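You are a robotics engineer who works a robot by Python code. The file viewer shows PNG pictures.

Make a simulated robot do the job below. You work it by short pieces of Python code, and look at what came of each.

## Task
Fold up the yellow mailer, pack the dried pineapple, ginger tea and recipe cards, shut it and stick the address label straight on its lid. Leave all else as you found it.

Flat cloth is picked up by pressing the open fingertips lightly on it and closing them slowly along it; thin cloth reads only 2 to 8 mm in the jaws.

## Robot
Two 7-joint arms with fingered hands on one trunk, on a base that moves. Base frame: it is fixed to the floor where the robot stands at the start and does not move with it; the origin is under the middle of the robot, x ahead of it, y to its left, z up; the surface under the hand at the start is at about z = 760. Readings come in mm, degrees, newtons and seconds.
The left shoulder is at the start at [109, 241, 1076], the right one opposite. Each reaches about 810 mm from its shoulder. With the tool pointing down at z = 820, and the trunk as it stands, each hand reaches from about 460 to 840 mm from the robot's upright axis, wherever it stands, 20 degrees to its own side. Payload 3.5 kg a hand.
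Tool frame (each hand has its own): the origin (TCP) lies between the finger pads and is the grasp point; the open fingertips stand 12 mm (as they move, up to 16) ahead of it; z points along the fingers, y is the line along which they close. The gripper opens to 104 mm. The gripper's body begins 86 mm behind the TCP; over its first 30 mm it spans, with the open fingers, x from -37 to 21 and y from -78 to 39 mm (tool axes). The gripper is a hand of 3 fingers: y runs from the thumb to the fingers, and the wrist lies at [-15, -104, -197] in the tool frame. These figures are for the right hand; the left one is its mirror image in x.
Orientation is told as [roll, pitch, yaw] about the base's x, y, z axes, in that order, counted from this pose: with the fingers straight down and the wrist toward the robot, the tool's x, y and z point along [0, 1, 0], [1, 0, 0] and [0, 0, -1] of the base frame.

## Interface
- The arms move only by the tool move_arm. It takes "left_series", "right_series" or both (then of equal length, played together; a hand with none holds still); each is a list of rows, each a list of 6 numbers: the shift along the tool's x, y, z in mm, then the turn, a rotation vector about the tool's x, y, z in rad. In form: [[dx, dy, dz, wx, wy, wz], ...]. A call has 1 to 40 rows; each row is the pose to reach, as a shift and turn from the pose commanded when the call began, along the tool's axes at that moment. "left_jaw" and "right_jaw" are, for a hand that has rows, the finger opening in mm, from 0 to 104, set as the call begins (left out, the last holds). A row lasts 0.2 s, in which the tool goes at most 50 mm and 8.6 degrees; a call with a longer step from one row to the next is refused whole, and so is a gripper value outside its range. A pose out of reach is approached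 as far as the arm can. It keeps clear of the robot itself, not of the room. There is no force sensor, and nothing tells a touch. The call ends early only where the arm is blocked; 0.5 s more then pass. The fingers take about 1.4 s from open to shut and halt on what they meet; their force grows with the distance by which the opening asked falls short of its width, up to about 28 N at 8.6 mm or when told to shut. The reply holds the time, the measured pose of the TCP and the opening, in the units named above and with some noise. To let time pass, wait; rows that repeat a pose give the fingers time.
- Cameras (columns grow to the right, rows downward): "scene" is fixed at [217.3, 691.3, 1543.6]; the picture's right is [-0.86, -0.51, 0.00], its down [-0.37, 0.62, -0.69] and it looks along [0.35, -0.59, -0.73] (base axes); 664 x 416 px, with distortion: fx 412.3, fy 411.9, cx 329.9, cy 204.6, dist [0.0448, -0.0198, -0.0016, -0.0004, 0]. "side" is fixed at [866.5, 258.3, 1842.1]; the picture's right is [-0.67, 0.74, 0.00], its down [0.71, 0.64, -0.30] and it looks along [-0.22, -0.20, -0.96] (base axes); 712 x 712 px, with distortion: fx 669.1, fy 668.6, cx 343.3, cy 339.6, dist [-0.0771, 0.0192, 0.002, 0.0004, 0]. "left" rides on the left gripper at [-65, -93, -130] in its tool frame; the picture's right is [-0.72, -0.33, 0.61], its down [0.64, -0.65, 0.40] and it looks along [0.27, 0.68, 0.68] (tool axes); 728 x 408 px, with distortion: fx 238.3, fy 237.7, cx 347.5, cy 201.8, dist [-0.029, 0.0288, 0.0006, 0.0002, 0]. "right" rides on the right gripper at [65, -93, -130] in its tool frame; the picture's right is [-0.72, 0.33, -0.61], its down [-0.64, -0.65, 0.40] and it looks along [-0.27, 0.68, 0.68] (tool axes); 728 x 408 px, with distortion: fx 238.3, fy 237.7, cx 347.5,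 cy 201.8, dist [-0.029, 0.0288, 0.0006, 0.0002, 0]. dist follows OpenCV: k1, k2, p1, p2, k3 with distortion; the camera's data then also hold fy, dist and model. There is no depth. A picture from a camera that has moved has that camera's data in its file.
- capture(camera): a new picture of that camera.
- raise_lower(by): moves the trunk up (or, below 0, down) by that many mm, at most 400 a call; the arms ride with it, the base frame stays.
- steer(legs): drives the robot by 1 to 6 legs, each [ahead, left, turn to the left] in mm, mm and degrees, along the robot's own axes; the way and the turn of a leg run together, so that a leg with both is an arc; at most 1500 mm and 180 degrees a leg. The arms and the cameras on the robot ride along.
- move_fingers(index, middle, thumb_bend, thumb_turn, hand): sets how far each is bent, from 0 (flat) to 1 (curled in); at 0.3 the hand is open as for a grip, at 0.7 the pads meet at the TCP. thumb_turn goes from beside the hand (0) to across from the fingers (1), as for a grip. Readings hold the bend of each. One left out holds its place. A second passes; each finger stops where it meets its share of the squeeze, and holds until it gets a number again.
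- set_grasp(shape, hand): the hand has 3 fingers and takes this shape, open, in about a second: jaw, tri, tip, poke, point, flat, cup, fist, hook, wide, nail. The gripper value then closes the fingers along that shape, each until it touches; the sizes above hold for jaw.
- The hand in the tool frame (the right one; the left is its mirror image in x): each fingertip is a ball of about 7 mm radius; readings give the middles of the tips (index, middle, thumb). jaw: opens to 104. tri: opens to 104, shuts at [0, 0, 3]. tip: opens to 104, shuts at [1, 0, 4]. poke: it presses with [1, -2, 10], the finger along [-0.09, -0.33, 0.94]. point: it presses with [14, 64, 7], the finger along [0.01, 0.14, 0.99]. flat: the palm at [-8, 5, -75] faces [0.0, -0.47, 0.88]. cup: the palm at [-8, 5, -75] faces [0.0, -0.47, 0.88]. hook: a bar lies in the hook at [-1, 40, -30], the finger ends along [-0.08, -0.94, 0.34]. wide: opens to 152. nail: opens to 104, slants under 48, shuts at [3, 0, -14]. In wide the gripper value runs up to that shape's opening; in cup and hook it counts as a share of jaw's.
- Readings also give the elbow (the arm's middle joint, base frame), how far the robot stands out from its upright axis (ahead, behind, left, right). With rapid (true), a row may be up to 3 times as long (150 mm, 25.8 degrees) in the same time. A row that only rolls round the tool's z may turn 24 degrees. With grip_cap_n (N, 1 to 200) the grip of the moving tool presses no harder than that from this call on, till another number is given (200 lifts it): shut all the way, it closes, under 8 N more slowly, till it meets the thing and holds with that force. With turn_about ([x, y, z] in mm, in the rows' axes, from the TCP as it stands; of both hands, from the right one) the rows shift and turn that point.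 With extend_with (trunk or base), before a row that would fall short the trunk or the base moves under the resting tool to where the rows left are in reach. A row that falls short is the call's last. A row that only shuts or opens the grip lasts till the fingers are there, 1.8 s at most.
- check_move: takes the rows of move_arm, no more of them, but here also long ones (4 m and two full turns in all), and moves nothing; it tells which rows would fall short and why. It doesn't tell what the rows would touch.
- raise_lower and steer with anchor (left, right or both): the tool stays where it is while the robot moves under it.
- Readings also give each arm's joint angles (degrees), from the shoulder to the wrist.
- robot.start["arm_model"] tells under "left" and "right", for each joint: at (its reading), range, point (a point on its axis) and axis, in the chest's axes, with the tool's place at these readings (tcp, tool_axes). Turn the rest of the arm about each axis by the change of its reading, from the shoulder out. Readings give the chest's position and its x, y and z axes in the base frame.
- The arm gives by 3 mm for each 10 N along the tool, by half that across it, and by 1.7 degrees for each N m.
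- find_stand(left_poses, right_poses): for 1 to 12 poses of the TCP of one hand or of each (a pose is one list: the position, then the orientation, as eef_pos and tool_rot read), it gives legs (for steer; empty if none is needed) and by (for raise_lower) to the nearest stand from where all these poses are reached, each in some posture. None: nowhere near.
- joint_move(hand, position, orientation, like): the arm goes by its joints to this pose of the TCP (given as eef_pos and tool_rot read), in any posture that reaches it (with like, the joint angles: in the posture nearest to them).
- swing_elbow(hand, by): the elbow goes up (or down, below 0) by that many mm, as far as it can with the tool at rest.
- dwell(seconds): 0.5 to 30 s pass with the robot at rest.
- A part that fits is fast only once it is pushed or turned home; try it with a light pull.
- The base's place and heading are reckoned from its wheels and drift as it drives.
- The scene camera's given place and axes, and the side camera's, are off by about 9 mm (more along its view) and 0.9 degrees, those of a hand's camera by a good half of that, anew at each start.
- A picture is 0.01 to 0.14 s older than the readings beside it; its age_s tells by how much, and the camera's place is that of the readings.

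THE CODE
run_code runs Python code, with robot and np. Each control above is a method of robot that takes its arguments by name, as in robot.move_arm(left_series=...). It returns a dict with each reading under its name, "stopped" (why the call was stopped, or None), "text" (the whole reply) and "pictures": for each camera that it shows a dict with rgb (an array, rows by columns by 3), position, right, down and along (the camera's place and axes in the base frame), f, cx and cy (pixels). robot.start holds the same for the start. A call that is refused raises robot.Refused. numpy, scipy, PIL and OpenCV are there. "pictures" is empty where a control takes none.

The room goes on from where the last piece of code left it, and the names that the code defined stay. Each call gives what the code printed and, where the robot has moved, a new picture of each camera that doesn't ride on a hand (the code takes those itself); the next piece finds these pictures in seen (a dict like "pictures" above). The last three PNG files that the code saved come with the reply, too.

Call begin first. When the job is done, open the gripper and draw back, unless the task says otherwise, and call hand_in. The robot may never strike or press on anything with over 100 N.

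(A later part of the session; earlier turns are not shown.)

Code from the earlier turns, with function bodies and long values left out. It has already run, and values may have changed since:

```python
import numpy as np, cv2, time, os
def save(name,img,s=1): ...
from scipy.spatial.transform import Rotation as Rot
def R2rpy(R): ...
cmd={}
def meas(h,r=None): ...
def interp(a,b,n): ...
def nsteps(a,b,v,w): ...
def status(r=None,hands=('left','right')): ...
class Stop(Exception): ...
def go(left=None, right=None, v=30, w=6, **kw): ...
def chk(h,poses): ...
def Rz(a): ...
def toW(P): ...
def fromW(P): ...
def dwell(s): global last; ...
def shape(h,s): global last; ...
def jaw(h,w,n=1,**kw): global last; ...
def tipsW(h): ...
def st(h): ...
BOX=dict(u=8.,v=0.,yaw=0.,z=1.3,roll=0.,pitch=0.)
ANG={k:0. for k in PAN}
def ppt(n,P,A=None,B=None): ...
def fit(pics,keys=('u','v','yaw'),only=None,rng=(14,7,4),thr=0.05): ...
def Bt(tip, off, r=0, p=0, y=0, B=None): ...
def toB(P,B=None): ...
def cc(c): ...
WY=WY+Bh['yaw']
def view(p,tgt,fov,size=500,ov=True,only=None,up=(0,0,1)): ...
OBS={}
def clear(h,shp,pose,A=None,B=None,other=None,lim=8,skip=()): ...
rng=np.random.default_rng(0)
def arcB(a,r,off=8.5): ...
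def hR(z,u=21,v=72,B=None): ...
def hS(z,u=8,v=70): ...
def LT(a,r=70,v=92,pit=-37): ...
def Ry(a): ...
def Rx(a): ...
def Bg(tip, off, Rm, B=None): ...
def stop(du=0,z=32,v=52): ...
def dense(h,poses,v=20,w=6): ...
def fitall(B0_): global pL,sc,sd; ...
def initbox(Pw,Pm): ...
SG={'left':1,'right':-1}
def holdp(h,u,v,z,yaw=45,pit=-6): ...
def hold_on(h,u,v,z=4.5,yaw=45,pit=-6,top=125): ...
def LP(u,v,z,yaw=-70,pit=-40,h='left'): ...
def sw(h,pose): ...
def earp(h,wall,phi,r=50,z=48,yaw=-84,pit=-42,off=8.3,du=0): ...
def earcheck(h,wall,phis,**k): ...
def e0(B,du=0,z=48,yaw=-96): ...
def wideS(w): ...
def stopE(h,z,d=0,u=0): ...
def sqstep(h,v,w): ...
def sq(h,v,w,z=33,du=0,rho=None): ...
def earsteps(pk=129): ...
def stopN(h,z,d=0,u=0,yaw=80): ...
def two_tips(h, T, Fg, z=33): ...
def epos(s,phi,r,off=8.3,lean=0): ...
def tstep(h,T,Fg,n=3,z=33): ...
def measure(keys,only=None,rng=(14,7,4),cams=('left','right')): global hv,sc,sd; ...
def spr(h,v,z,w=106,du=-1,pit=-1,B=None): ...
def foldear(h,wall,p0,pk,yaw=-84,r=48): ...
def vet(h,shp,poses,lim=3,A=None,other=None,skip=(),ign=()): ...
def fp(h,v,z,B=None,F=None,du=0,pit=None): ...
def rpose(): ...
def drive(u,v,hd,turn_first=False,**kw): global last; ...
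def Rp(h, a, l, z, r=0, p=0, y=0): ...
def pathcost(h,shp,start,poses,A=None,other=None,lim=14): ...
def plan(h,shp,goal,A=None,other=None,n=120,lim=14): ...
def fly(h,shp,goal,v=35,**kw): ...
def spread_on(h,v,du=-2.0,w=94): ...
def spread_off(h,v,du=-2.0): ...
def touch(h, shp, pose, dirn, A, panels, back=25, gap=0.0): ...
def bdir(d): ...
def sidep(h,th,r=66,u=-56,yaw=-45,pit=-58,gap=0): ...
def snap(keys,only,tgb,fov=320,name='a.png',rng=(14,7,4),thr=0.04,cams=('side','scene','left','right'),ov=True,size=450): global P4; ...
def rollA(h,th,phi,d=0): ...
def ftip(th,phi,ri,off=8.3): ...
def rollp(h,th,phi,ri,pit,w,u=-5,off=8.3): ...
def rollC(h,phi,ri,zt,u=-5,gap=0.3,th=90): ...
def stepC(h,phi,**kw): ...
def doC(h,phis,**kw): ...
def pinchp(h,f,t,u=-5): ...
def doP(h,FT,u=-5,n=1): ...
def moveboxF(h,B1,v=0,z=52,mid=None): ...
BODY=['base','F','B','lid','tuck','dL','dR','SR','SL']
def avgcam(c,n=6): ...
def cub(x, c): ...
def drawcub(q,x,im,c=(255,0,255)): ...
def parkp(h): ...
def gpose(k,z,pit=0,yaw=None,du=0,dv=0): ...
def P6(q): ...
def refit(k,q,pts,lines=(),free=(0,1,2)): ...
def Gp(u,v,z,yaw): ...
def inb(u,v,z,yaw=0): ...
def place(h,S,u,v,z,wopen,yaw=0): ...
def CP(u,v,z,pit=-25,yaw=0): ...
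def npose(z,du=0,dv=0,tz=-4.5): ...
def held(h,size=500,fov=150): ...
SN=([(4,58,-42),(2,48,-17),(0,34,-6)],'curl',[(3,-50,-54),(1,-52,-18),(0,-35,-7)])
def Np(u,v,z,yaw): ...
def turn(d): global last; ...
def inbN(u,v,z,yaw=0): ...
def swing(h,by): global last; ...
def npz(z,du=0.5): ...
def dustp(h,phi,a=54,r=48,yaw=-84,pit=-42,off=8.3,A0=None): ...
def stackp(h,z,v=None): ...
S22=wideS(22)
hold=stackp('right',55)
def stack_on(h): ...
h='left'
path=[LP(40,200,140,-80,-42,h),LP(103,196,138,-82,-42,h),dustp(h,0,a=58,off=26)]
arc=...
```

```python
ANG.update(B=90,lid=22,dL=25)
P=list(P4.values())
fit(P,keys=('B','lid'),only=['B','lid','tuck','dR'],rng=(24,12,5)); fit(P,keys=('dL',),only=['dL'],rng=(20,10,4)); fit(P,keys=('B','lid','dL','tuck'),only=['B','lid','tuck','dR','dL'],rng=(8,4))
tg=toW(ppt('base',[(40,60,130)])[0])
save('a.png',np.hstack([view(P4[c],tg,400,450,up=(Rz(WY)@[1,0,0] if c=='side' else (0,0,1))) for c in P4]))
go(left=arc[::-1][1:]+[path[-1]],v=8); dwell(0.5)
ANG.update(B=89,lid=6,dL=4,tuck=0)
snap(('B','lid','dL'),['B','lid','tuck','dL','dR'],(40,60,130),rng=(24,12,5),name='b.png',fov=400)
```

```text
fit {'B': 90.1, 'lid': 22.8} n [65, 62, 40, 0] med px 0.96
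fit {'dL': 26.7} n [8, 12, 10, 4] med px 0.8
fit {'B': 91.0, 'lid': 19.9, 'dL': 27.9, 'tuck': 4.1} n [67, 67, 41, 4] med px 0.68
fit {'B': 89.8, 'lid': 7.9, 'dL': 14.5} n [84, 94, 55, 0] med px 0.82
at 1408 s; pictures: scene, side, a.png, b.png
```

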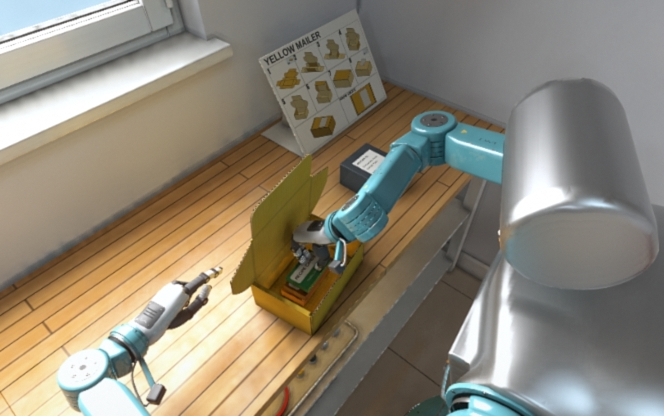

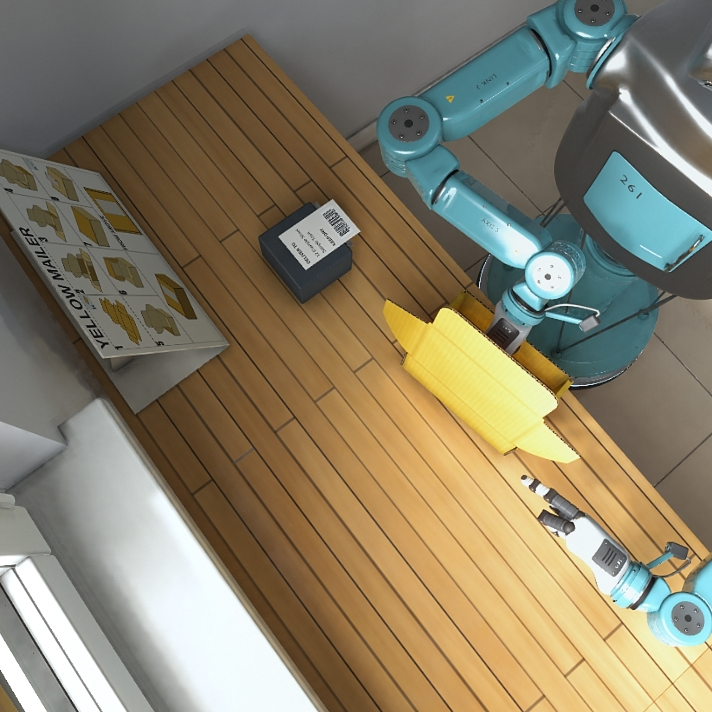

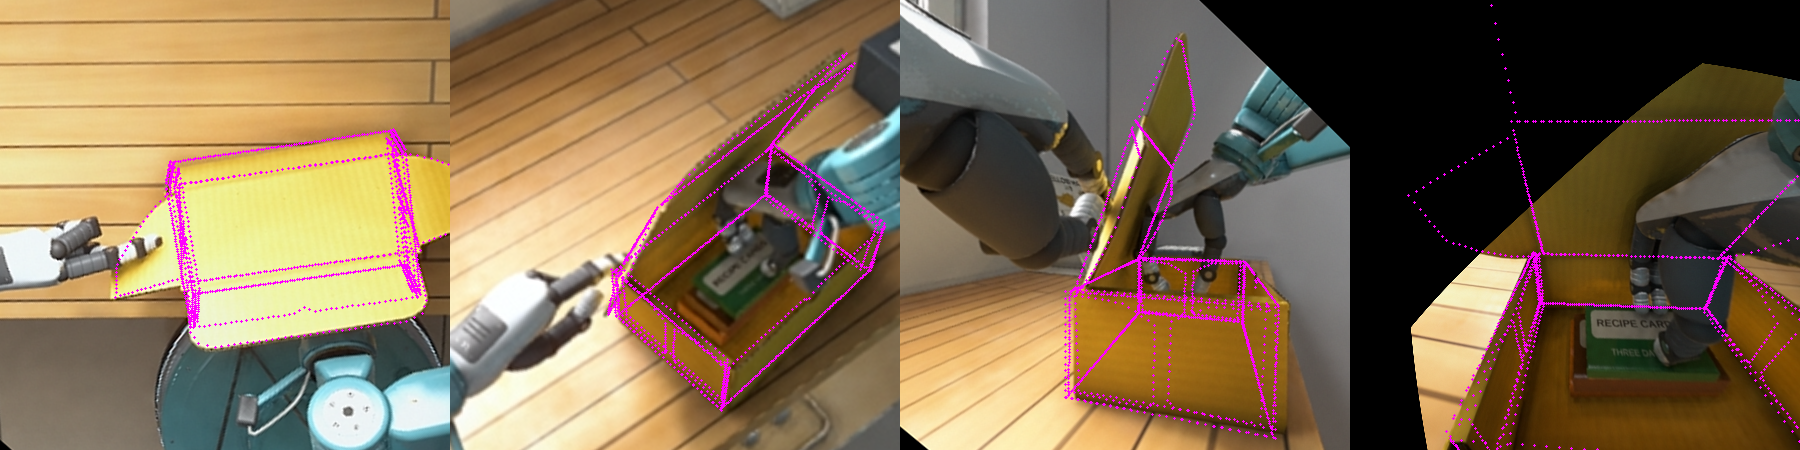

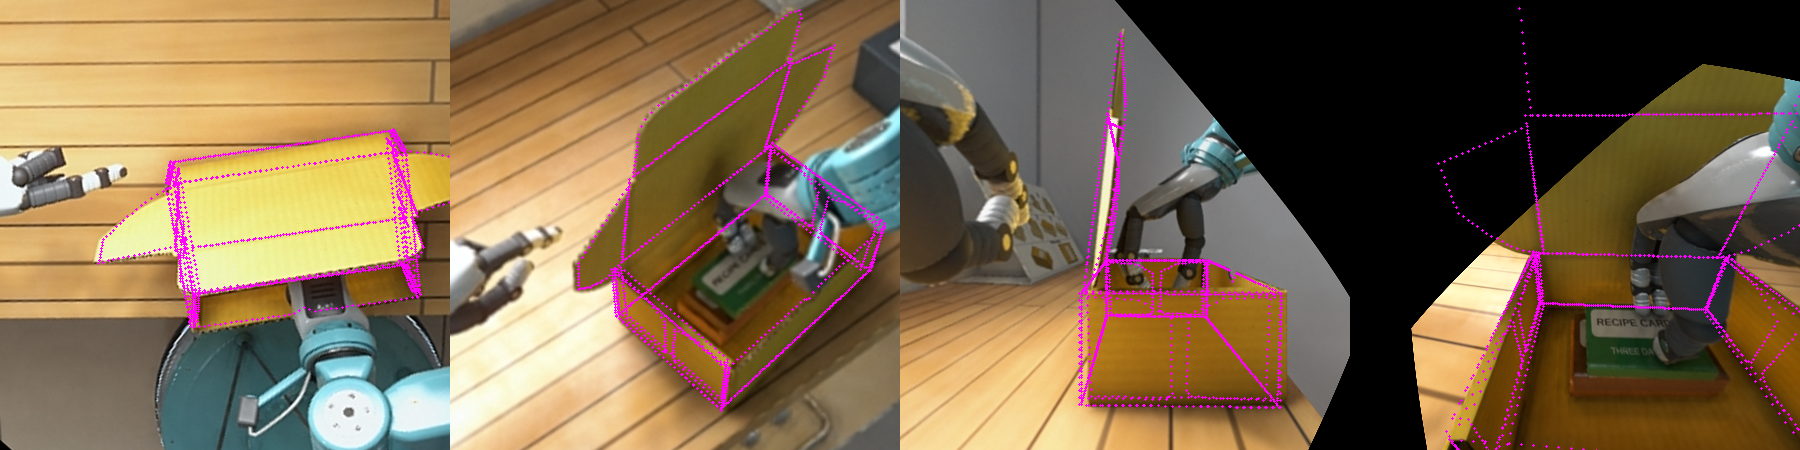

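```python
def backp(h,uf=66,zt=60,w=84,ut=0,v=0):
    d=w+14.5; pit=-np.degrees(np.arccos((uf-ut)/d))
    return Bt((ut,v,zt),(0,-(7.6+w/2),2.8),0,pit,0)
S84=wideS(84); A=dict(ANG); A.update(B=89,lid=0)
q=backp('right'); print(sw('right',q),R2rpy(q[1]),clear('right',S84,q,A,lim=20))
for phi in (15,45,90,125):
    ql=dustp('left',phi,a=60,r=52,A0=A); A2=dict(A); A2['dL']=phi
    print(phi,clear('left','point',ql,A2,other=(S84,q),lim=12),clear('right',S84,q,A2,lim=25,skip=('itip','mtip','ttip','i2','m2','t2')))
up=[stackp('right',66),(stackp('right',100)[0]+bdir([-12,0,0]),stackp('right',100)[1])]
q1=(q[0]+bdir([-35,0,30]),q[1])
vet('right',S22,up+[q1],lim=10); print(clear('right',S84,q1,lim=20),sw('right',q1))
```

```text
348 [-3.97569335e-16 -4.79290173e+01 -2.39156957e+00] {'lid:mtip': -2.0, 'lid:itip': -0.7, 'lid:m2': 6.7, 'lid:i2': 10.6, 'stack:t2': 12.6, 'stack:ttip': 0.1}
15 {'dL:itip': -0.0, 'dL:i1': 7.8, 'dL:i2': 1.7} {'lid:m1': 23.6}
45 {'dL:itip': -0.0, 'dL:i2': 6.0} {'lid:m1': 23.6}
90 {'dL:itip': 0.0, 'dL:i2': 8.8} {'lid:m1': 23.6}
125 {'dL:itip': 0.0, 'dL:i2': 7.3} {'lid:m1': 23.6}
right 11 rows {'stack:mtip': (5.3, 0), 'stack:itip': (5.5, 0), 'stack:ttip': (5.6, 0)} OK
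{'lid:mtip': 19.8} 313
at 1408 s; pictures: scene, side
```

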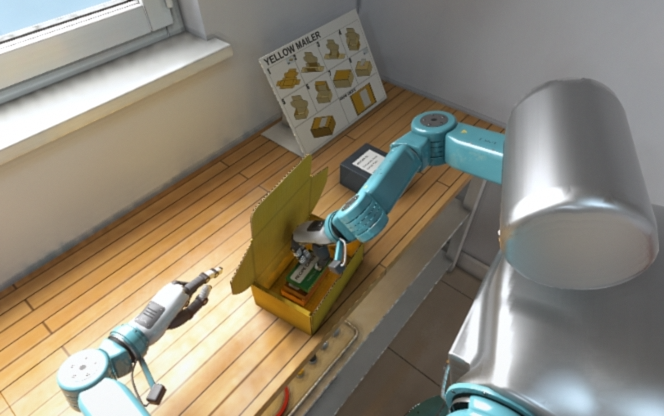

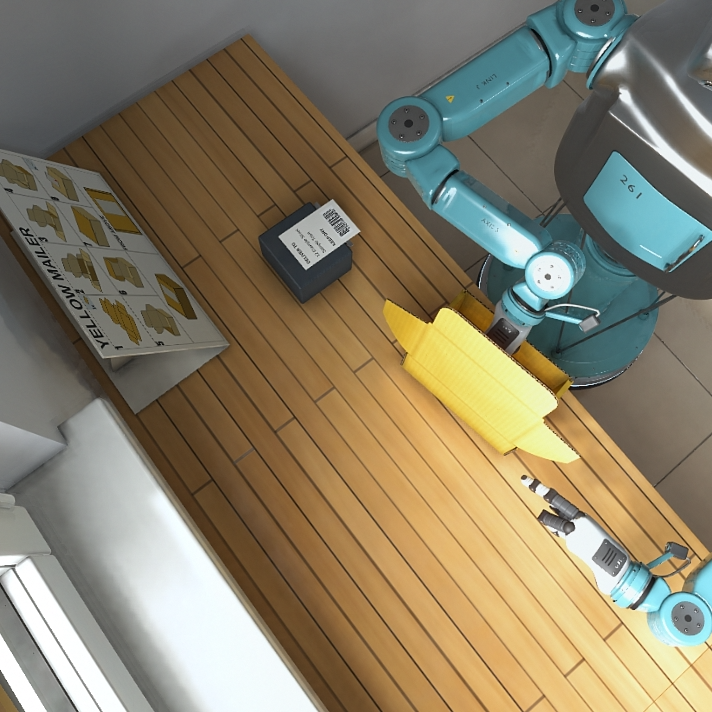

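```python
def back_on(h):
    q=backp(h,uf=67); q1=(q[0]+bdir([-35,0,30]),q[1])
    go(**{h:(q[0]+bdir([-10,0,12]),q[1])},v=10); go(**{h:(q[0]+bdir([0,0,5]),q[1])},v=4)
    for dz in (1,-2,-4,-5.5):
        go(**{h:(q[0]+[0,0,dz],q[1])},v=3); dwell(0.5); T=np.array([toB(fromW(t)) for t in tipsW(h)]); e=meas(h)[0][2]-cmd[h][0][2]; print(dz,np.round(T,1).tolist(),round(e,1))
        if e>3.5: break
go(right=up[0],v=5); go(right=[up[1],q1],v=15); jaw('right',84); dwell(1.2)
back_on('right')
ANG.update(B=88,lid=0)
snap(('u','v','yaw','B','lid','dL'),BODY,(30,40,110),rng=(14,7,4),name='a.png',fov=380)
```

```text
1 [[65.9, 6.0, 133.9], [67.8, -11.2, 134.2], [-1.2, -0.9, 62.2]] 1.6
-2 [[67.8, 6.9, 132.6], [67.5, -10.0, 133.1], [-1.0, 1.3, 61.7]] 3.5
fit {'u': 66.9, 'v': -98.6, 'yaw': 10.4, 'B': 87.7, 'lid': -1.8, 'dL': 8.2} n [110, 119, 113, 72] med px 0.66
at 1420 s; pictures: scene, side, a.png
```

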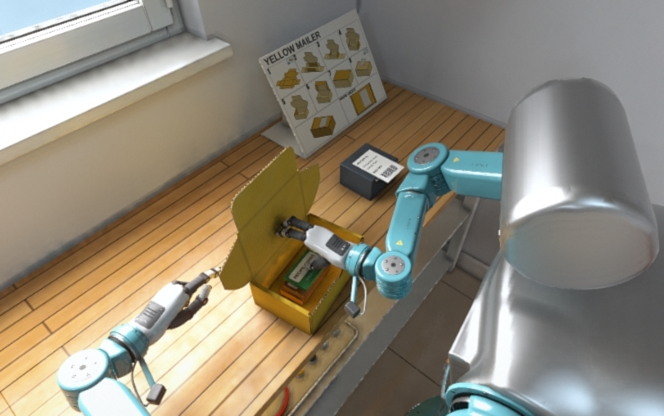

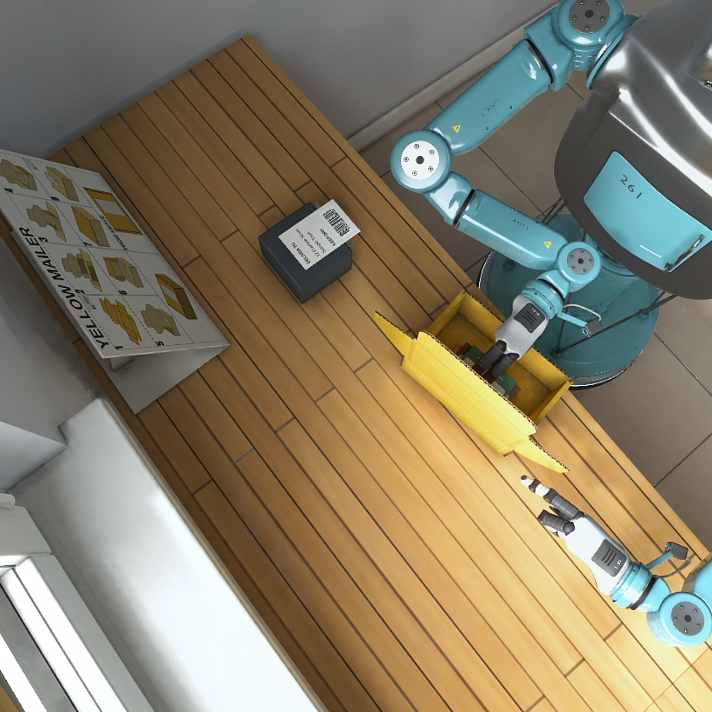

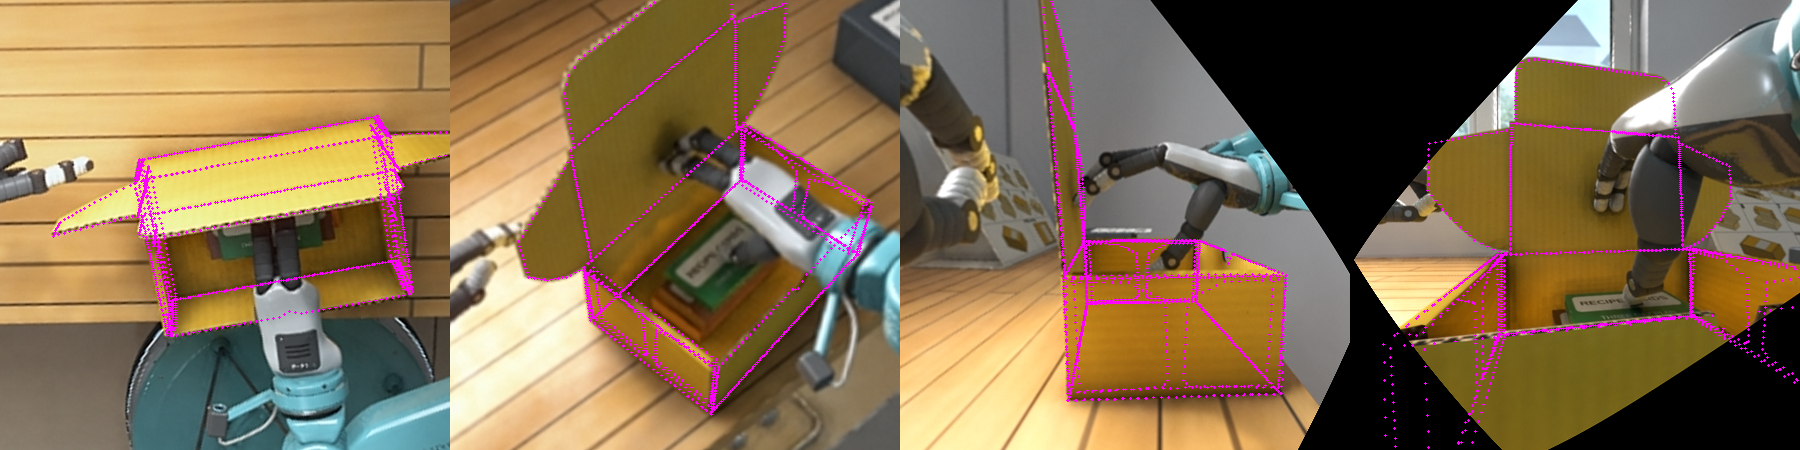

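```python
go(right=(cmd['right'][0]+[0,0,-2.5],cmd['right'][1]),v=3); st('right')
arc=[dustp(h,p_,a=62,r=52) for p_ in np.linspace(0,70,9)]
go(left=dustp(h,0,a=62,r=52,off=18),v=10); go(left=arc,v=6); ANG['dL']=66
snap(('u','v','yaw','B','lid'),['base','F','B','lid','tuck','dR','SL','SR'],(40,90,130),rng=(14,7,4),name='a.png',fov=320)
fit(list(P4.values()),keys=('dL',),only=['dL'],rng=(20,10,4))
tg=toW(ppt('base',[(40,70,130)])[0])
save('a.png',np.hstack([view(P4[c],tg,340,450,up=(Rz(WY)@[1,0,0] if c=='side' else (0,0,1))) for c in P4])); st('right')
```

```text
right tips [[133.4, -80.1, 131.6], [135.6, -96.9, 132.1], [67.1, -95.8, 61.3]] err [-1.4  2.   5. ] 0.1 loc [[5.7, 49.1, 4.6], [-11.2, 49.3, 4.1], [-0.1, -48.6, 2.8]] w 82.1
fit {'u': 67.7, 'v': -98.0, 'yaw': 10.4, 'B': 87.5, 'lid': 0.0} n [90, 90, 79, 53] med px 0.49
fit {'dL': 74.2} n [8, 0, 13, 23] med px 1.03
right tips [[134.1, -81.2, 130.6], [136.7, -97.9, 131.1], [66.0, -96.2, 59.7]] err [-0.4  1.   4. ] 0.1 loc [[5.7, 48.9, 4.4], [-11.2, 49.3, 4.1], [0.8, -50.4, 1.7]] w 82.2
at 1425 s; pictures: scene, side, a.png
```

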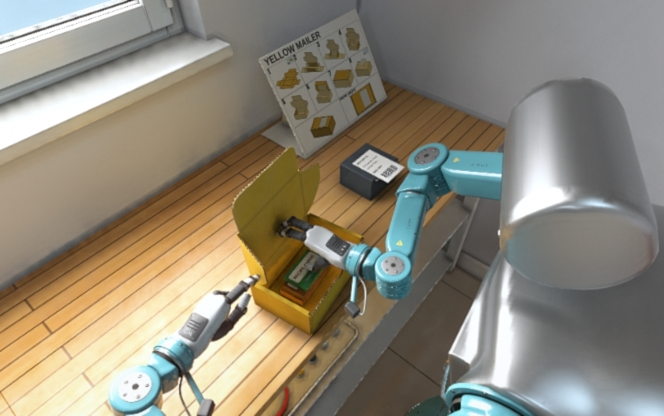

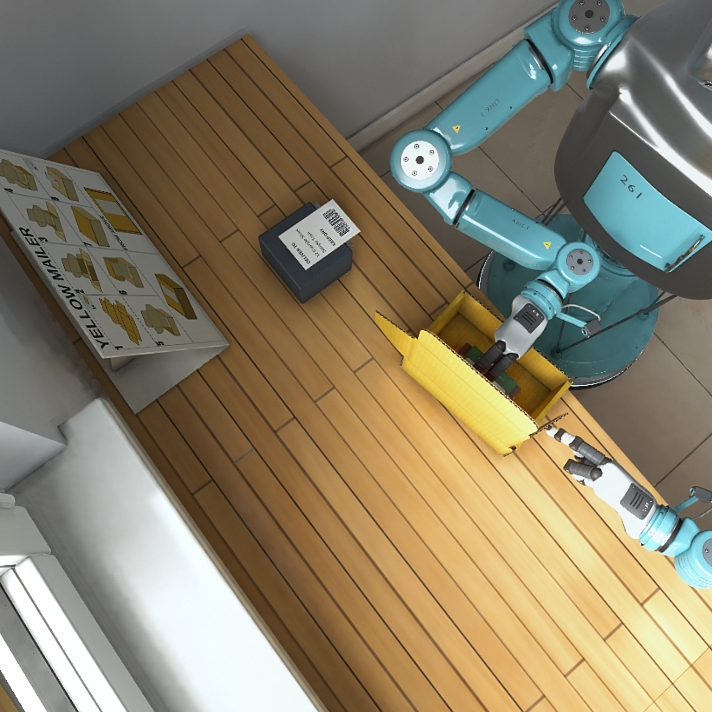

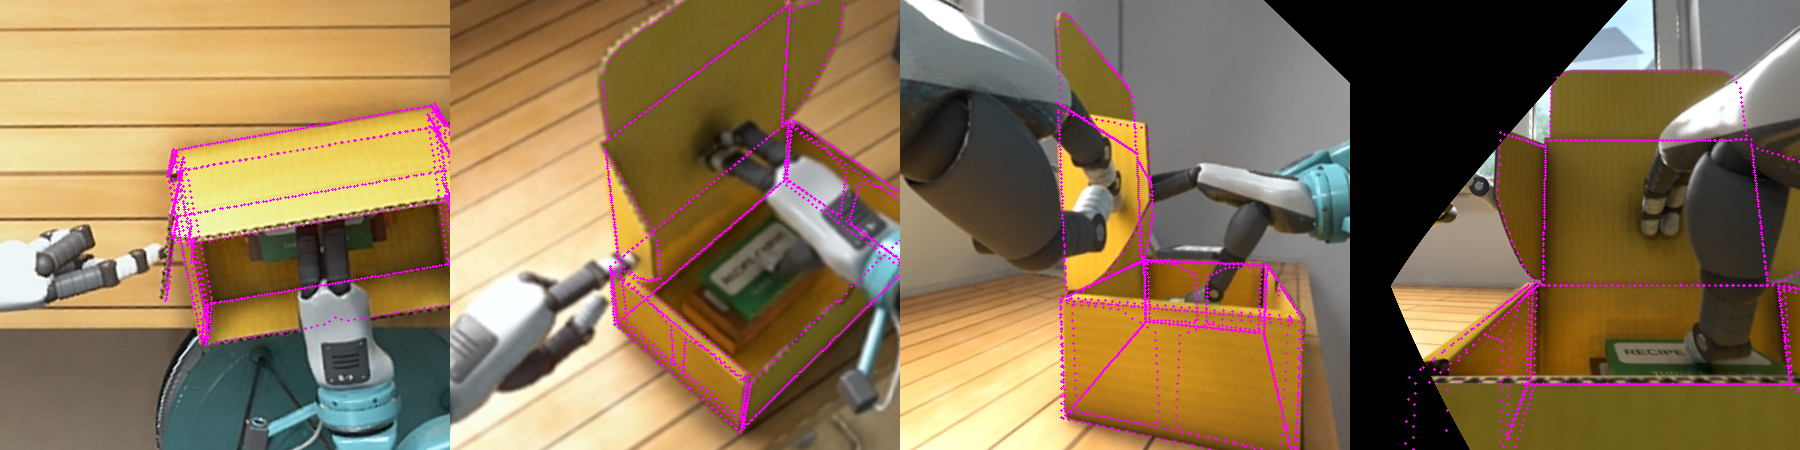

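```python
def creased(h,p0,pk,a=62,r=52,guess=None):
    n='d'+h[0].upper(); o='right' if h=='left' else 'left'
    go(**{h:[dustp(h,p_,a=a,r=r) for p_ in np.linspace(p0,pk,int((pk-p0)/9)+2)]},v=6); dwell(0.5)
    ANG[n]=pk+3; P=[cc(c) for c in ('side','scene',o,h)]; fit(P,keys=(n,),only=[n],rng=(12,6,3))
    tg=toW(ppt('base',[(40,80*SG[h],140)])[0]); b=[view(P[0],tg,240,450,up=Rz(WY)@[1,0,0]),view(P[2],tg,240,450)]
    go(**{h:[dustp(h,p_,a=a,r=r) for p_ in np.linspace(pk-9,70,6)]},v=8); dwell(0.7)
    ANG[n]=guess or pk-33; P=[cc(c) for c in ('side','scene',o,h)]
    fit(P,keys=('u','v','yaw','B','lid'),only=['base','F','B','lid','tuck','SL','SR'],rng=(8,4)); fit(P,keys=(n,),only=[n],rng=(12,6,3))
    save('a.png',np.hstack(b+[view(P[0],tg,240,450,up=Rz(WY)@[1,0,0]),view(P[2],tg,240,450)]))
creased(h,78,120); st('right')
```

```text
fit {'dL': 118.3} n [1, 12, 14, 7] med px 0.8
fit {'u': 66.9, 'v': -97.8, 'yaw': 10.7, 'B': 85.8, 'lid': 1.8} n [58, 64, 45, 62] med px 0.46
fit {'dL': 82.4} n [11, 0, 25, 8] med px 0.84
right tips [[134.6, -81.5, 132.0], [137.0, -98.2, 132.3], [65.1, -96.7, 60.8]] err [0.1 0.7 5.1] 0.2 loc [[5.7, 49.1, 4.3], [-11.2, 49.3, 4.1], [0.7, -51.4, 0.6]] w 81.8
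at 1431 s; pictures: scene, side, a.png
```

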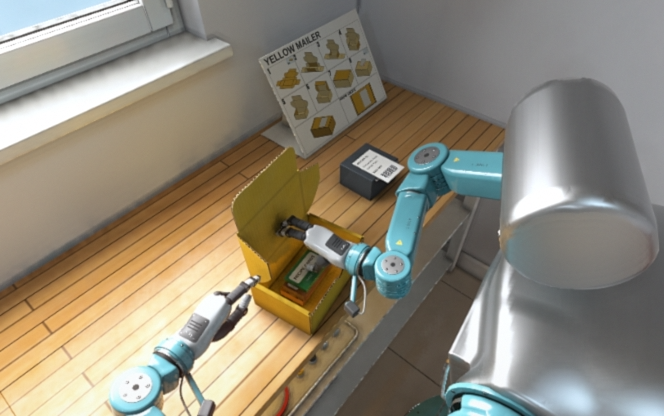

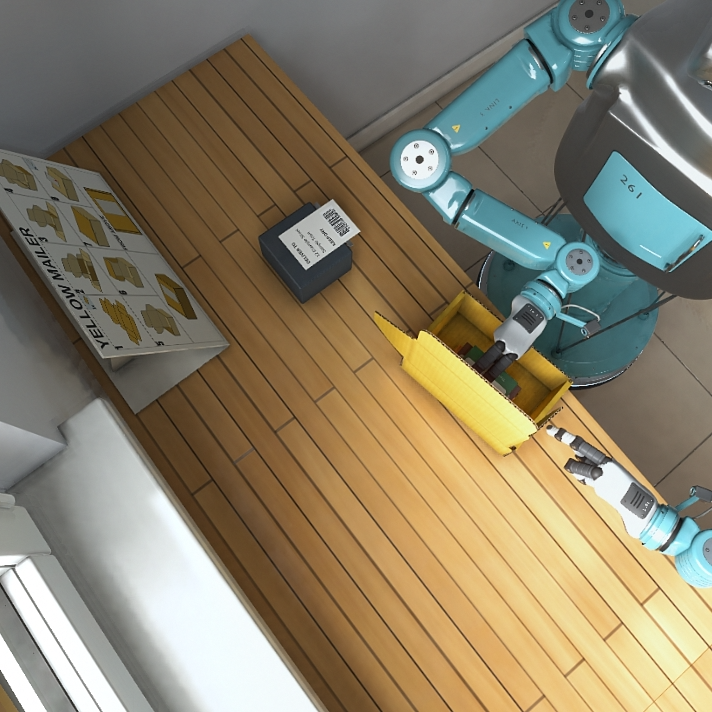

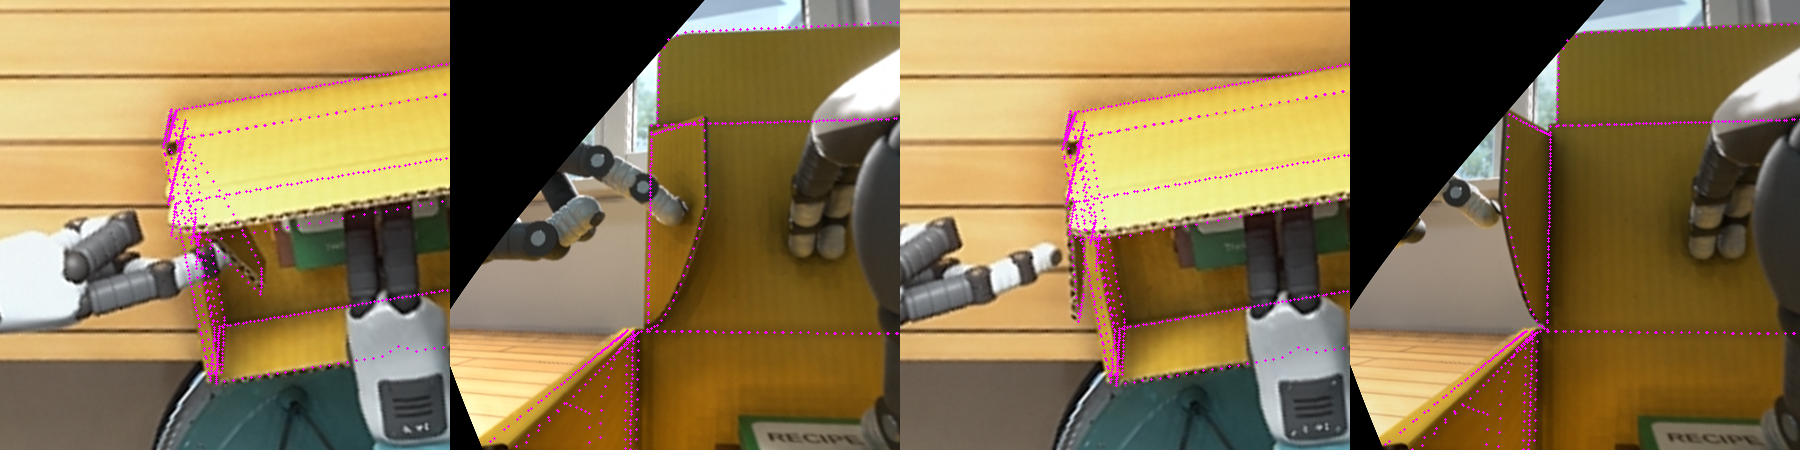

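```python
creased(h,78,131,guess=91); st('right')
```

```text
fit {'dL': 129.7} n [10, 15, 14, 7] med px 0.51
fit {'u': 67.2, 'v': -99.5, 'yaw': 10.8, 'B': 84.9, 'lid': 3.8} n [55, 62, 47, 63] med px 0.56
fit {'dL': 92.8} n [12, 0, 20, 8] med px 0.64
right tips [[134.6, -81.9, 131.7], [137.1, -98.6, 131.9], [63.5, -96.6, 59.9]] err [0.  0.4 4.8] 0.3 loc [[5.7, 49.1, 4.3], [-11.2, 49.3, 4.1], [1.2, -52.8, 0.0]] w 81.2
at 1438 s; pictures: scene, side, a.png
```

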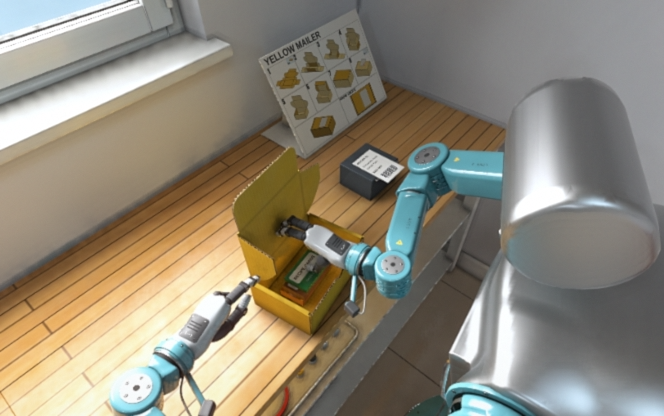

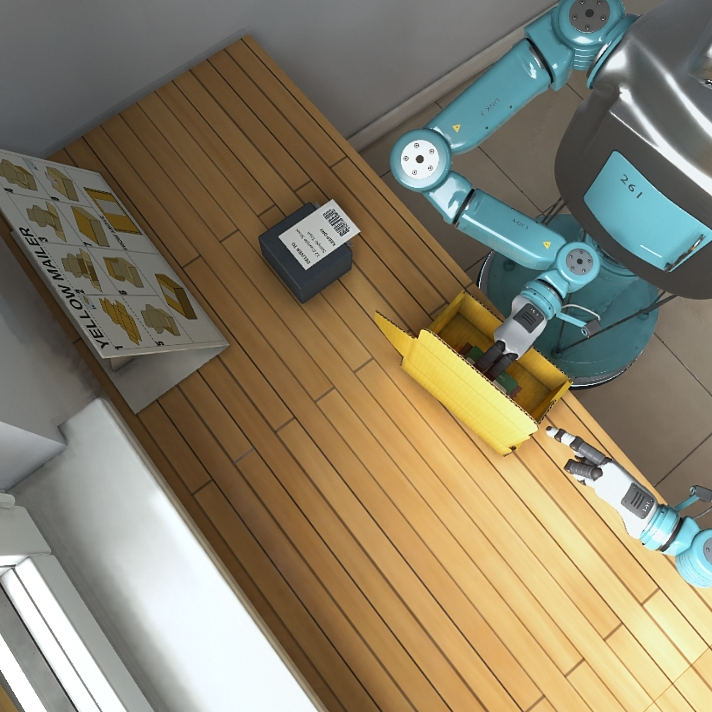

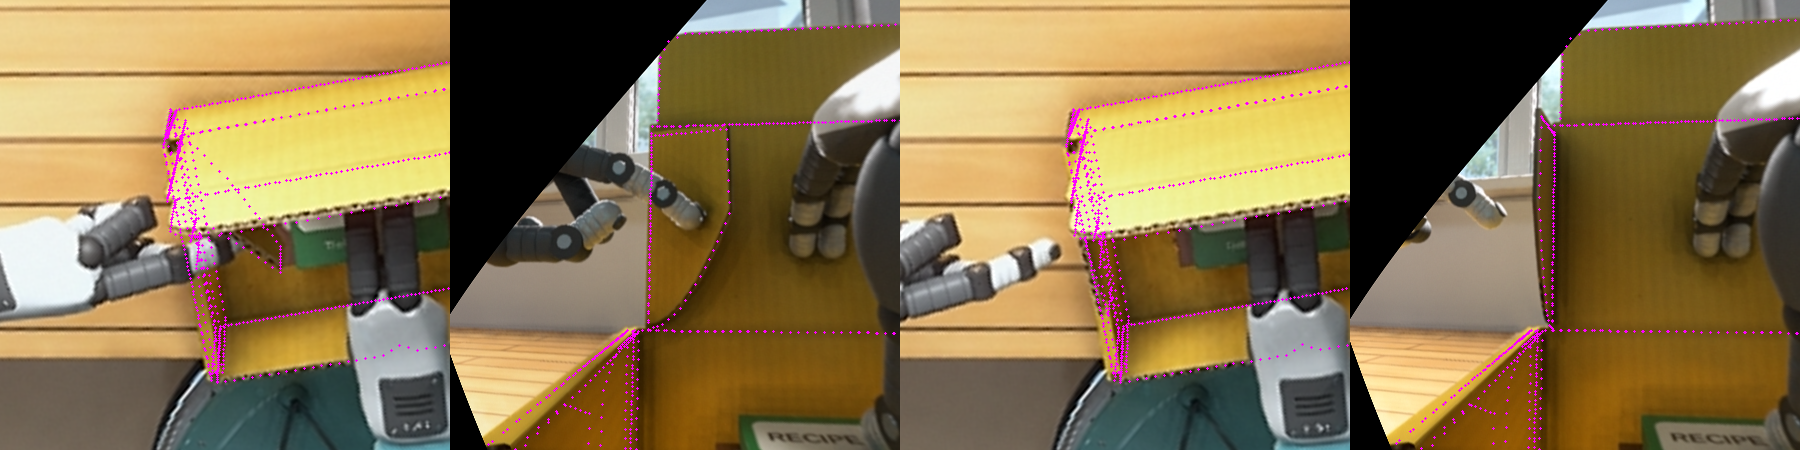

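```python
OBS['stack']=(ppt('base',[[6,1,26]])[0],np.array([31,63,26.]),WY+BOX['yaw'])
go(left=[LP(20,190,150,-80,-42,'left')],v=20)
def back_off(h):
    q=cmd[h]; go(**{h:(q[0]+[0,0,12],q[1])},v=5); go(**{h:(q[0]+bdir([-35,0,45]),q[1])},v=12)
back_off('right')
fly('right',S84,LP(0,250,175,-75,-35,'right'),lim=25,other=('point',cmd['left']))
shape('right','point'); shape('left','jaw'); dwell(1.2); jaw('left',84); dwell(1.2); st('left'); st('right')
q=backp('left',uf=67); q1=(q[0]+bdir([-35,0,40]),q[1])
fly('left',S84,q1,lim=22,other=('point',cmd['right']))
snap(('u','v','yaw','B','lid'),BODY,(30,0,110),rng=(10,5),name='a.png',fov=380); status()
```

```text
no: 630 4.6 every row is in reach
right fingertips at the last pose, as now bent (base frame): [[523.0, 18.0, 924.0], [540.0, 13.0, 924.0], [508.0, -63.0, 868.0]]
  no: 641 4.1 every row is in reach
right fingertips at the last pose, as now bent (base frame): [[523.0, 18.0, 924.0], [540.0, 13.0, 924.0], [508.0, -63.0, 868.0]]
  no: 942 -5.9 every row is in reach
right fingertips at the last pose, as now bent (base frame): [[523.0, 18.0, 924.0], [540.0, 13.0, 924.0], [508.0, -63.0, 868.0]]
  no: 1029 -8.7 every row is in reach
right fingertips at the last pose, as now bent (base frame): [[523.0, 18.0, 924.0], [540.0, 13.0, 924.0], [508.0, -63.0, 868.0]]
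  no: 1030 -8.9 every row is in reach
right fingertips at the last pose, as now bent (base frame): [[523.0, 18.0, 924.0], [540.0, 13.0, 924.0], [508.0, -63.0, 868.0]]
Traceback (most recent call last):
  File "code188", line 6, in <module>
    fly('right',S84,LP(0,250,175,-75,-35,'right'),lim=25,other=('point',cmd['left']))
    ~~~^^^^^^^^^^^^^^^^^^^^^^^^^^^^^^^^^^^^^^^^^^^^^^^^^^^^^^^^^^^^^^^^^^^^^^^^^^^^^^
  File "code110", line 26, in fly
    def fly(h,shp,goal,v=35,**kw): go(**{h:plan(h,shp,goal,**kw)},v=v,w=7)
                                           ~~~~^^^^^^^^^^^^^^^^^
  File "code110", line 25, in plan
    raise Stop('no plan')
Stop: no plan
at 1442 s; pictures: scene, side
```

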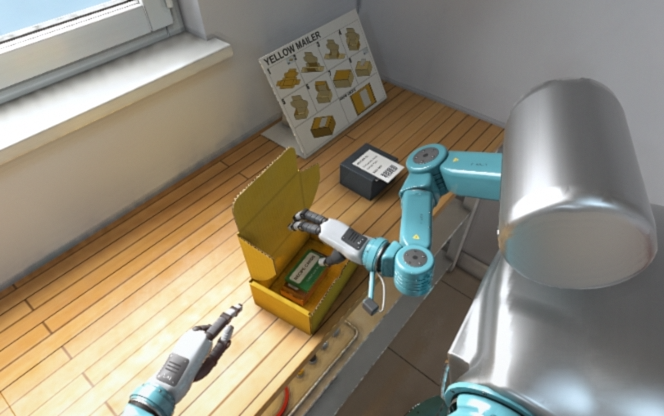

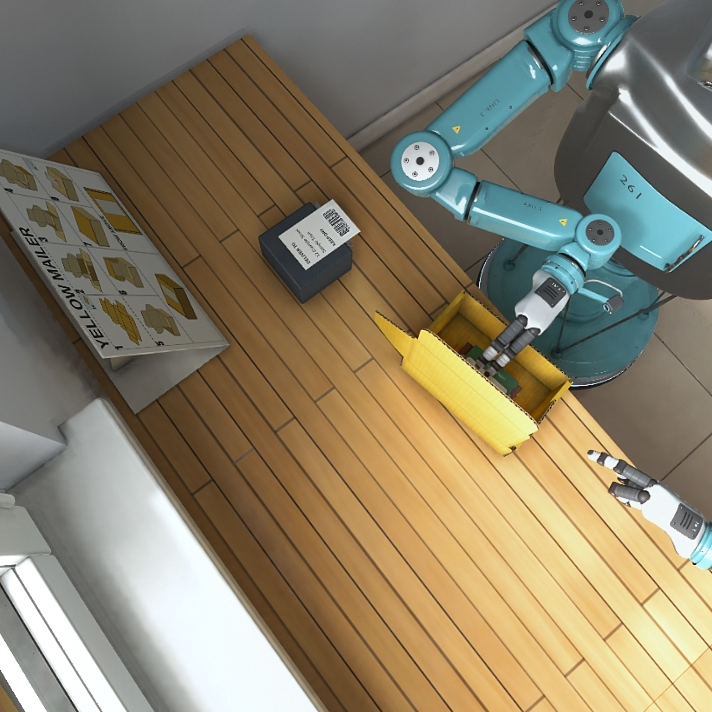

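```python
def plan(h,shp,goal,A=None,other=None,n=200,lim=14):
    s=cmd[h]; c0,cl=pathcost(h,shp,s,[goal],A,other,lim); res=[(c0,[goal],cl)]; I=interp(s,goal,20)
    if c0>nsteps(s,goal,30,8)+3:
        for i in range(n):
            via=(I[rng.integers(0,19)][0]+rng.normal(size=3)*rng.choice([15,40,80]),Rot.from_rotvec(rng.normal(size=3)*rng.choice([0.02,0.15])).as_matrix()@I[rng.integers(0,20)][1])
            c,cl=pathcost(h,shp,s,[via,goal],A,other,lim); res.append((c,[via,goal],cl))
    res.sort(key=lambda t:t[0])
    for c,p,cl in res[:6]:
        L=dense(h,p); L2=L if len(L)<=40 else [L[int(round(i))] for i in np.linspace(0,len(L)-1,40)]
        if cl is None or c>len(L)*2+100: print('  no:',round(c),cl); continue
        t=chk(h,L2)
        if t.startswith('every'): print('plan',h,len(p),'legs, cost',round(c),'min clear',cl); return p
        print('  no:',round(c),cl,t[:200])
    raise Stop('no plan')
fly('right',S84,LP(0,250,175,-75,-35,'right'),lim=20,other=('point',cmd['left']))
shape('right','point'); shape('left','jaw'); dwell(1.2); jaw('left',84); dwell(1.2); st('left'); st('right')
q=backp('left',uf=67); q1=(q[0]+bdir([-35,0,40]),q[1])
fly('left',S84,q1,lim=18,other=('point',cmd['right']))
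snap(('u','v','yaw','B','lid'),BODY,(30,0,110),rng=(10,5),name='a.png',fov=380); status()
```

```text
plan right 2 legs, cost 120 min clear 13.1
left tips [[57.2, 101.9, 136.7], [74.6, 107.0, 136.4], [36.7, 173.1, 71.6]] err [ 1.3  1.1 -1.5] 0.1 loc [[-6.2, 48.4, 3.6], [11.9, 49.2, 4.7], [-0.3, -50.1, 2.5]] w 82.7
right tips [[117.1, -343.4, 178.9], [133.9, -434.8, 184.8], [110.1, -384.9, 182.0]] err [2.  0.9 2.6] 0.3 loc [[12.8, 63.5, -0.6], [-10.3, -6.8, -57.0], [16.9, 31.0, -27.1]] w 95.8
  no: 782 -7.5
  no: 785 -7.6
  no: 792 -7.8
  no: 794 -8.0
  no: 797 -7.9
  no: 804 -8.3
Traceback (most recent call last):
  File "code189", line 18, in <module>
    fly('left',S84,q1,lim=18,other=('point',cmd['right']))
    ~~~^^^^^^^^^^^^^^^^^^^^^^^^^^^^^^^^^^^^^^^^^^^^^^^^^^^
  File "code110", line 26, in fly
    def fly(h,shp,goal,v=35,**kw): go(**{h:plan(h,shp,goal,**kw)},v=v,w=7)
                                           ~~~~^^^^^^^^^^^^^^^^^
  File "code189", line 14, in plan
    raise Stop('no plan')
Stop: no plan
at 1453 s; pictures: scene, side
```

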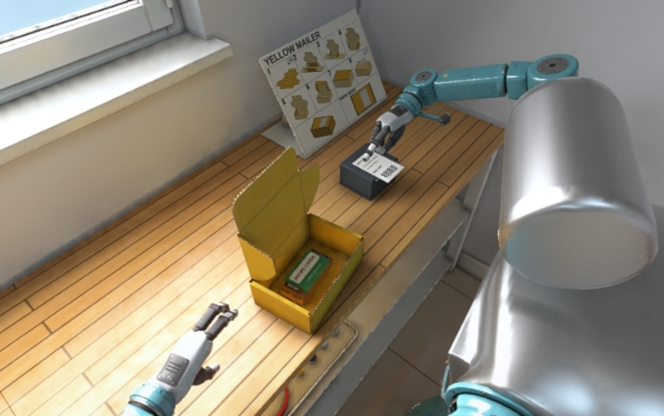

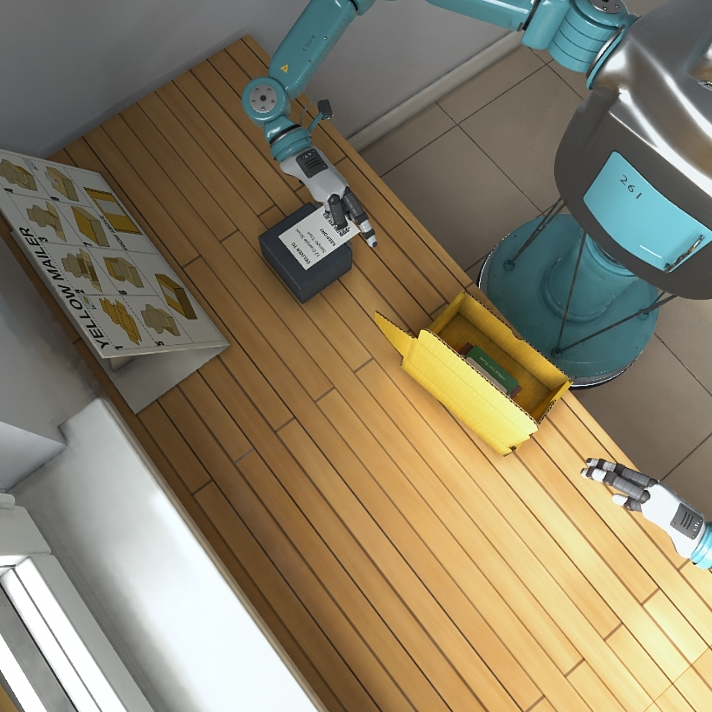

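```python
def FT(h,u,v,z,yaw,pit,w=84): return Bt((u,v*SG[h],z),(2.5*SG[h],6.5+w/2,4),0,pit,yaw*SG[h])
path=[FT('left',-42,170,195,-80,-40),FT('left',-35,-5,195,-62,-42),FT('left',5,-15,185,-30,-46),q1]
print([sw('left',x) for x in dense('left',path)])
if vet('left',S84,path,lim=18,other=('point',cmd['right'])):
    go(left=path,v=28)
    snap(('u','v','yaw','B','lid'),BODY,(30,0,110),rng=(10,5),name='a.png',fov=380); status()
```

```text
[431, 415, 399, 383, 367, 352, 338, 325, 313, 302, 292, 283, 275, 269, 264, 261, 252, 246, 243, 243, 247, 254, 260, 270, 281, 295, 310, 326]
left 28 rows {} OK
fit {'u': 67.3, 'v': -97.1, 'yaw': 9.7, 'B': 85.3, 'lid': 2.8} n [109, 106, 64, 83] med px 0.61
left [514.5, 277.5, 898.8] [0.0, -47.1, -0.1] w 82.7 err [-0.3  0.7  0.5] 0.1 q [34.2, 0.2, -61.8, 123.7, -55.2, -85.7, 48.2]
right [519.8, -25.3, 902.1] [0.3, -34.9, 74.9] w 95.8 err [2.2 0.6 2.7] 0.3 q [119.5, 69.3, -124.9, 80.6, -2.6, 66.0, 76.2]
t 1458.3 stopped None
at 1458 s; pictures: scene, side, a.png
```

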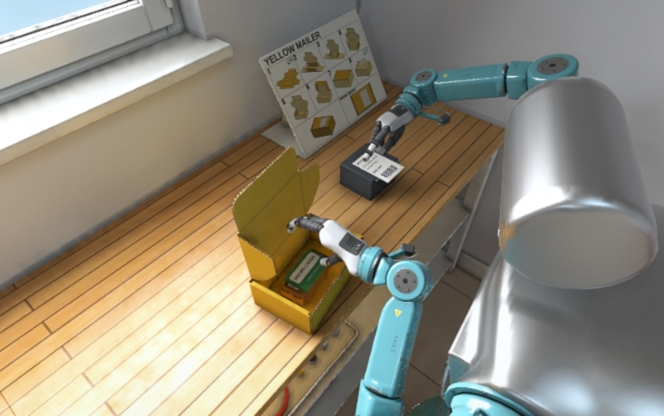

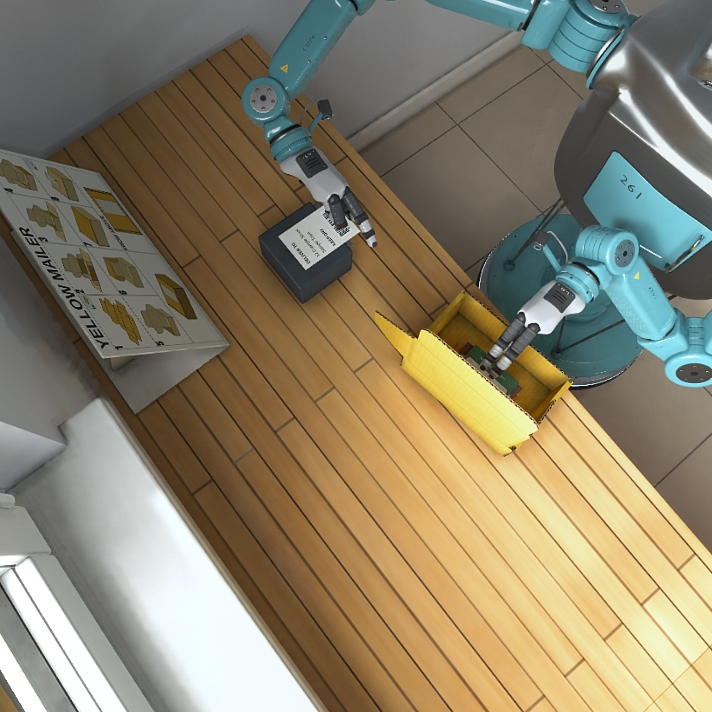

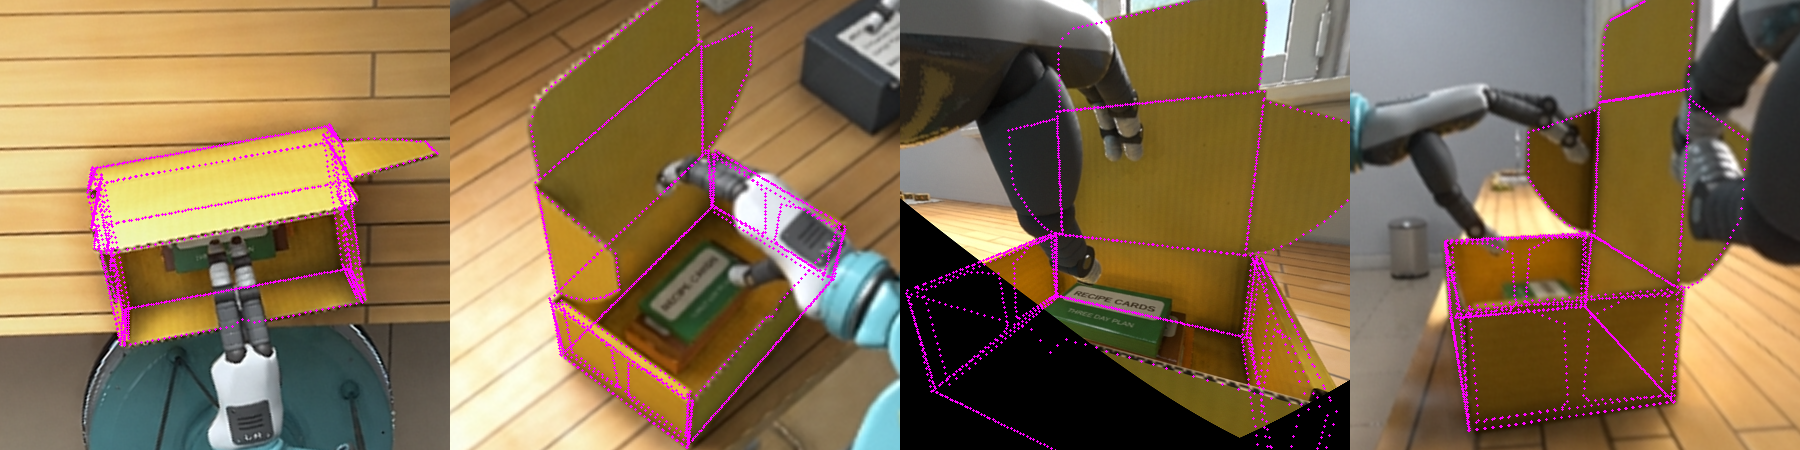

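```python
back_on('left'); go(left=(cmd['left'][0]+[0,0,-1.5],cmd['left'][1]),v=3); st('left')
snap(('u','v','yaw','B','lid'),BODY,(30,-40,110),rng=(10,5),name='a.png',fov=380)
h='right'
path=[LP(40,203,145,-78,-40,h),LP(105,197,143,-78,-40,h),dustp(h,0,a=60,r=52,off=26,yaw=-80,pit=-40)]
arc=[dustp(h,p_,a=59,r=52,yaw=-82,pit=-41) for p_ in np.linspace(0,70,9)]
print([sw(h,q) for q in path+arc])
print([{k:v for k,v in clear(h,'point',q,lim=45).items() if k.startswith('disp')} for q in path+arc[::4]])
ok=vet(h,'point',path,lim=8); print(chk(h,dense(h,path+arc+[dustp(h,100,a=59,r=52),dustp(h,131,a=59,r=52)]))[:200])
```

```text
1 [[66.8, -6.8, 133.9], [68.1, 11.3, 133.8], [0.9, -0.0, 61.9]] 1.7
-2 [[67.5, -6.9, 131.8], [68.8, 11.2, 131.6], [1.4, -0.9, 62.5]] 2.7
-4 [[66.4, -6.3, 131.7], [67.8, 11.8, 131.4], [1.2, -0.0, 61.2]] 4.4
left tips [[134.8, -91.3, 131.7], [133.1, -73.2, 131.4], [68.4, -96.4, 61.3]] err [0.2 0.4 5.8] 0.3 loc [[-6.2, 48.4, 3.6], [11.9, 49.2, 4.7], [0.2, -48.3, 2.7]] w 83.8
fit {'u': 68.0, 'v': -97.2, 'yaw': 9.9, 'B': 86.1, 'lid': 1.9} n [107, 112, 66, 86] med px 0.59
[504, 558, 549, 543, 536, 528, 521, 513, 505, 498, 491, 484]
[{'disp:mtip': 38.0, 'disp:m2': 37.8, 'disp:t2': 35.1, 'disp:ttip': 42.6, 'disp:t1': 33.9, 'disp:cam': 38.1}, {'disp:mtip': 41.5, 'disp:m2': 41.3, 'disp:t2': 34.0, 'disp:t1': 32.5, 'disp:cam': 36.1}, {'disp:wrist': 40.4, 'disp:cam': 33.3}, {'disp:wrist': 35.6, 'disp:cam': 29.3, 'disp:flange': 41.9, 'disp:stalk': 42.1}, {'disp:wrist': 36.7, 'disp:cam': 30.4, 'disp:flange': 42.9, 'disp:stalk': 43.2}, {'disp:wrist': 37.5, 'disp:cam': 31.6, 'disp:flange': 43.7, 'disp:stalk': 44.5}]
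right 11 rows {} OK
every row is in reach
right fingertips at the last pose, as now bent (base frame): [[553.0, 209.0, 902.0], [565.0, 117.0, 898.0], [544.0, 168.0, 901.0]]
at 1465 s; pictures: scene, side, a.png
```

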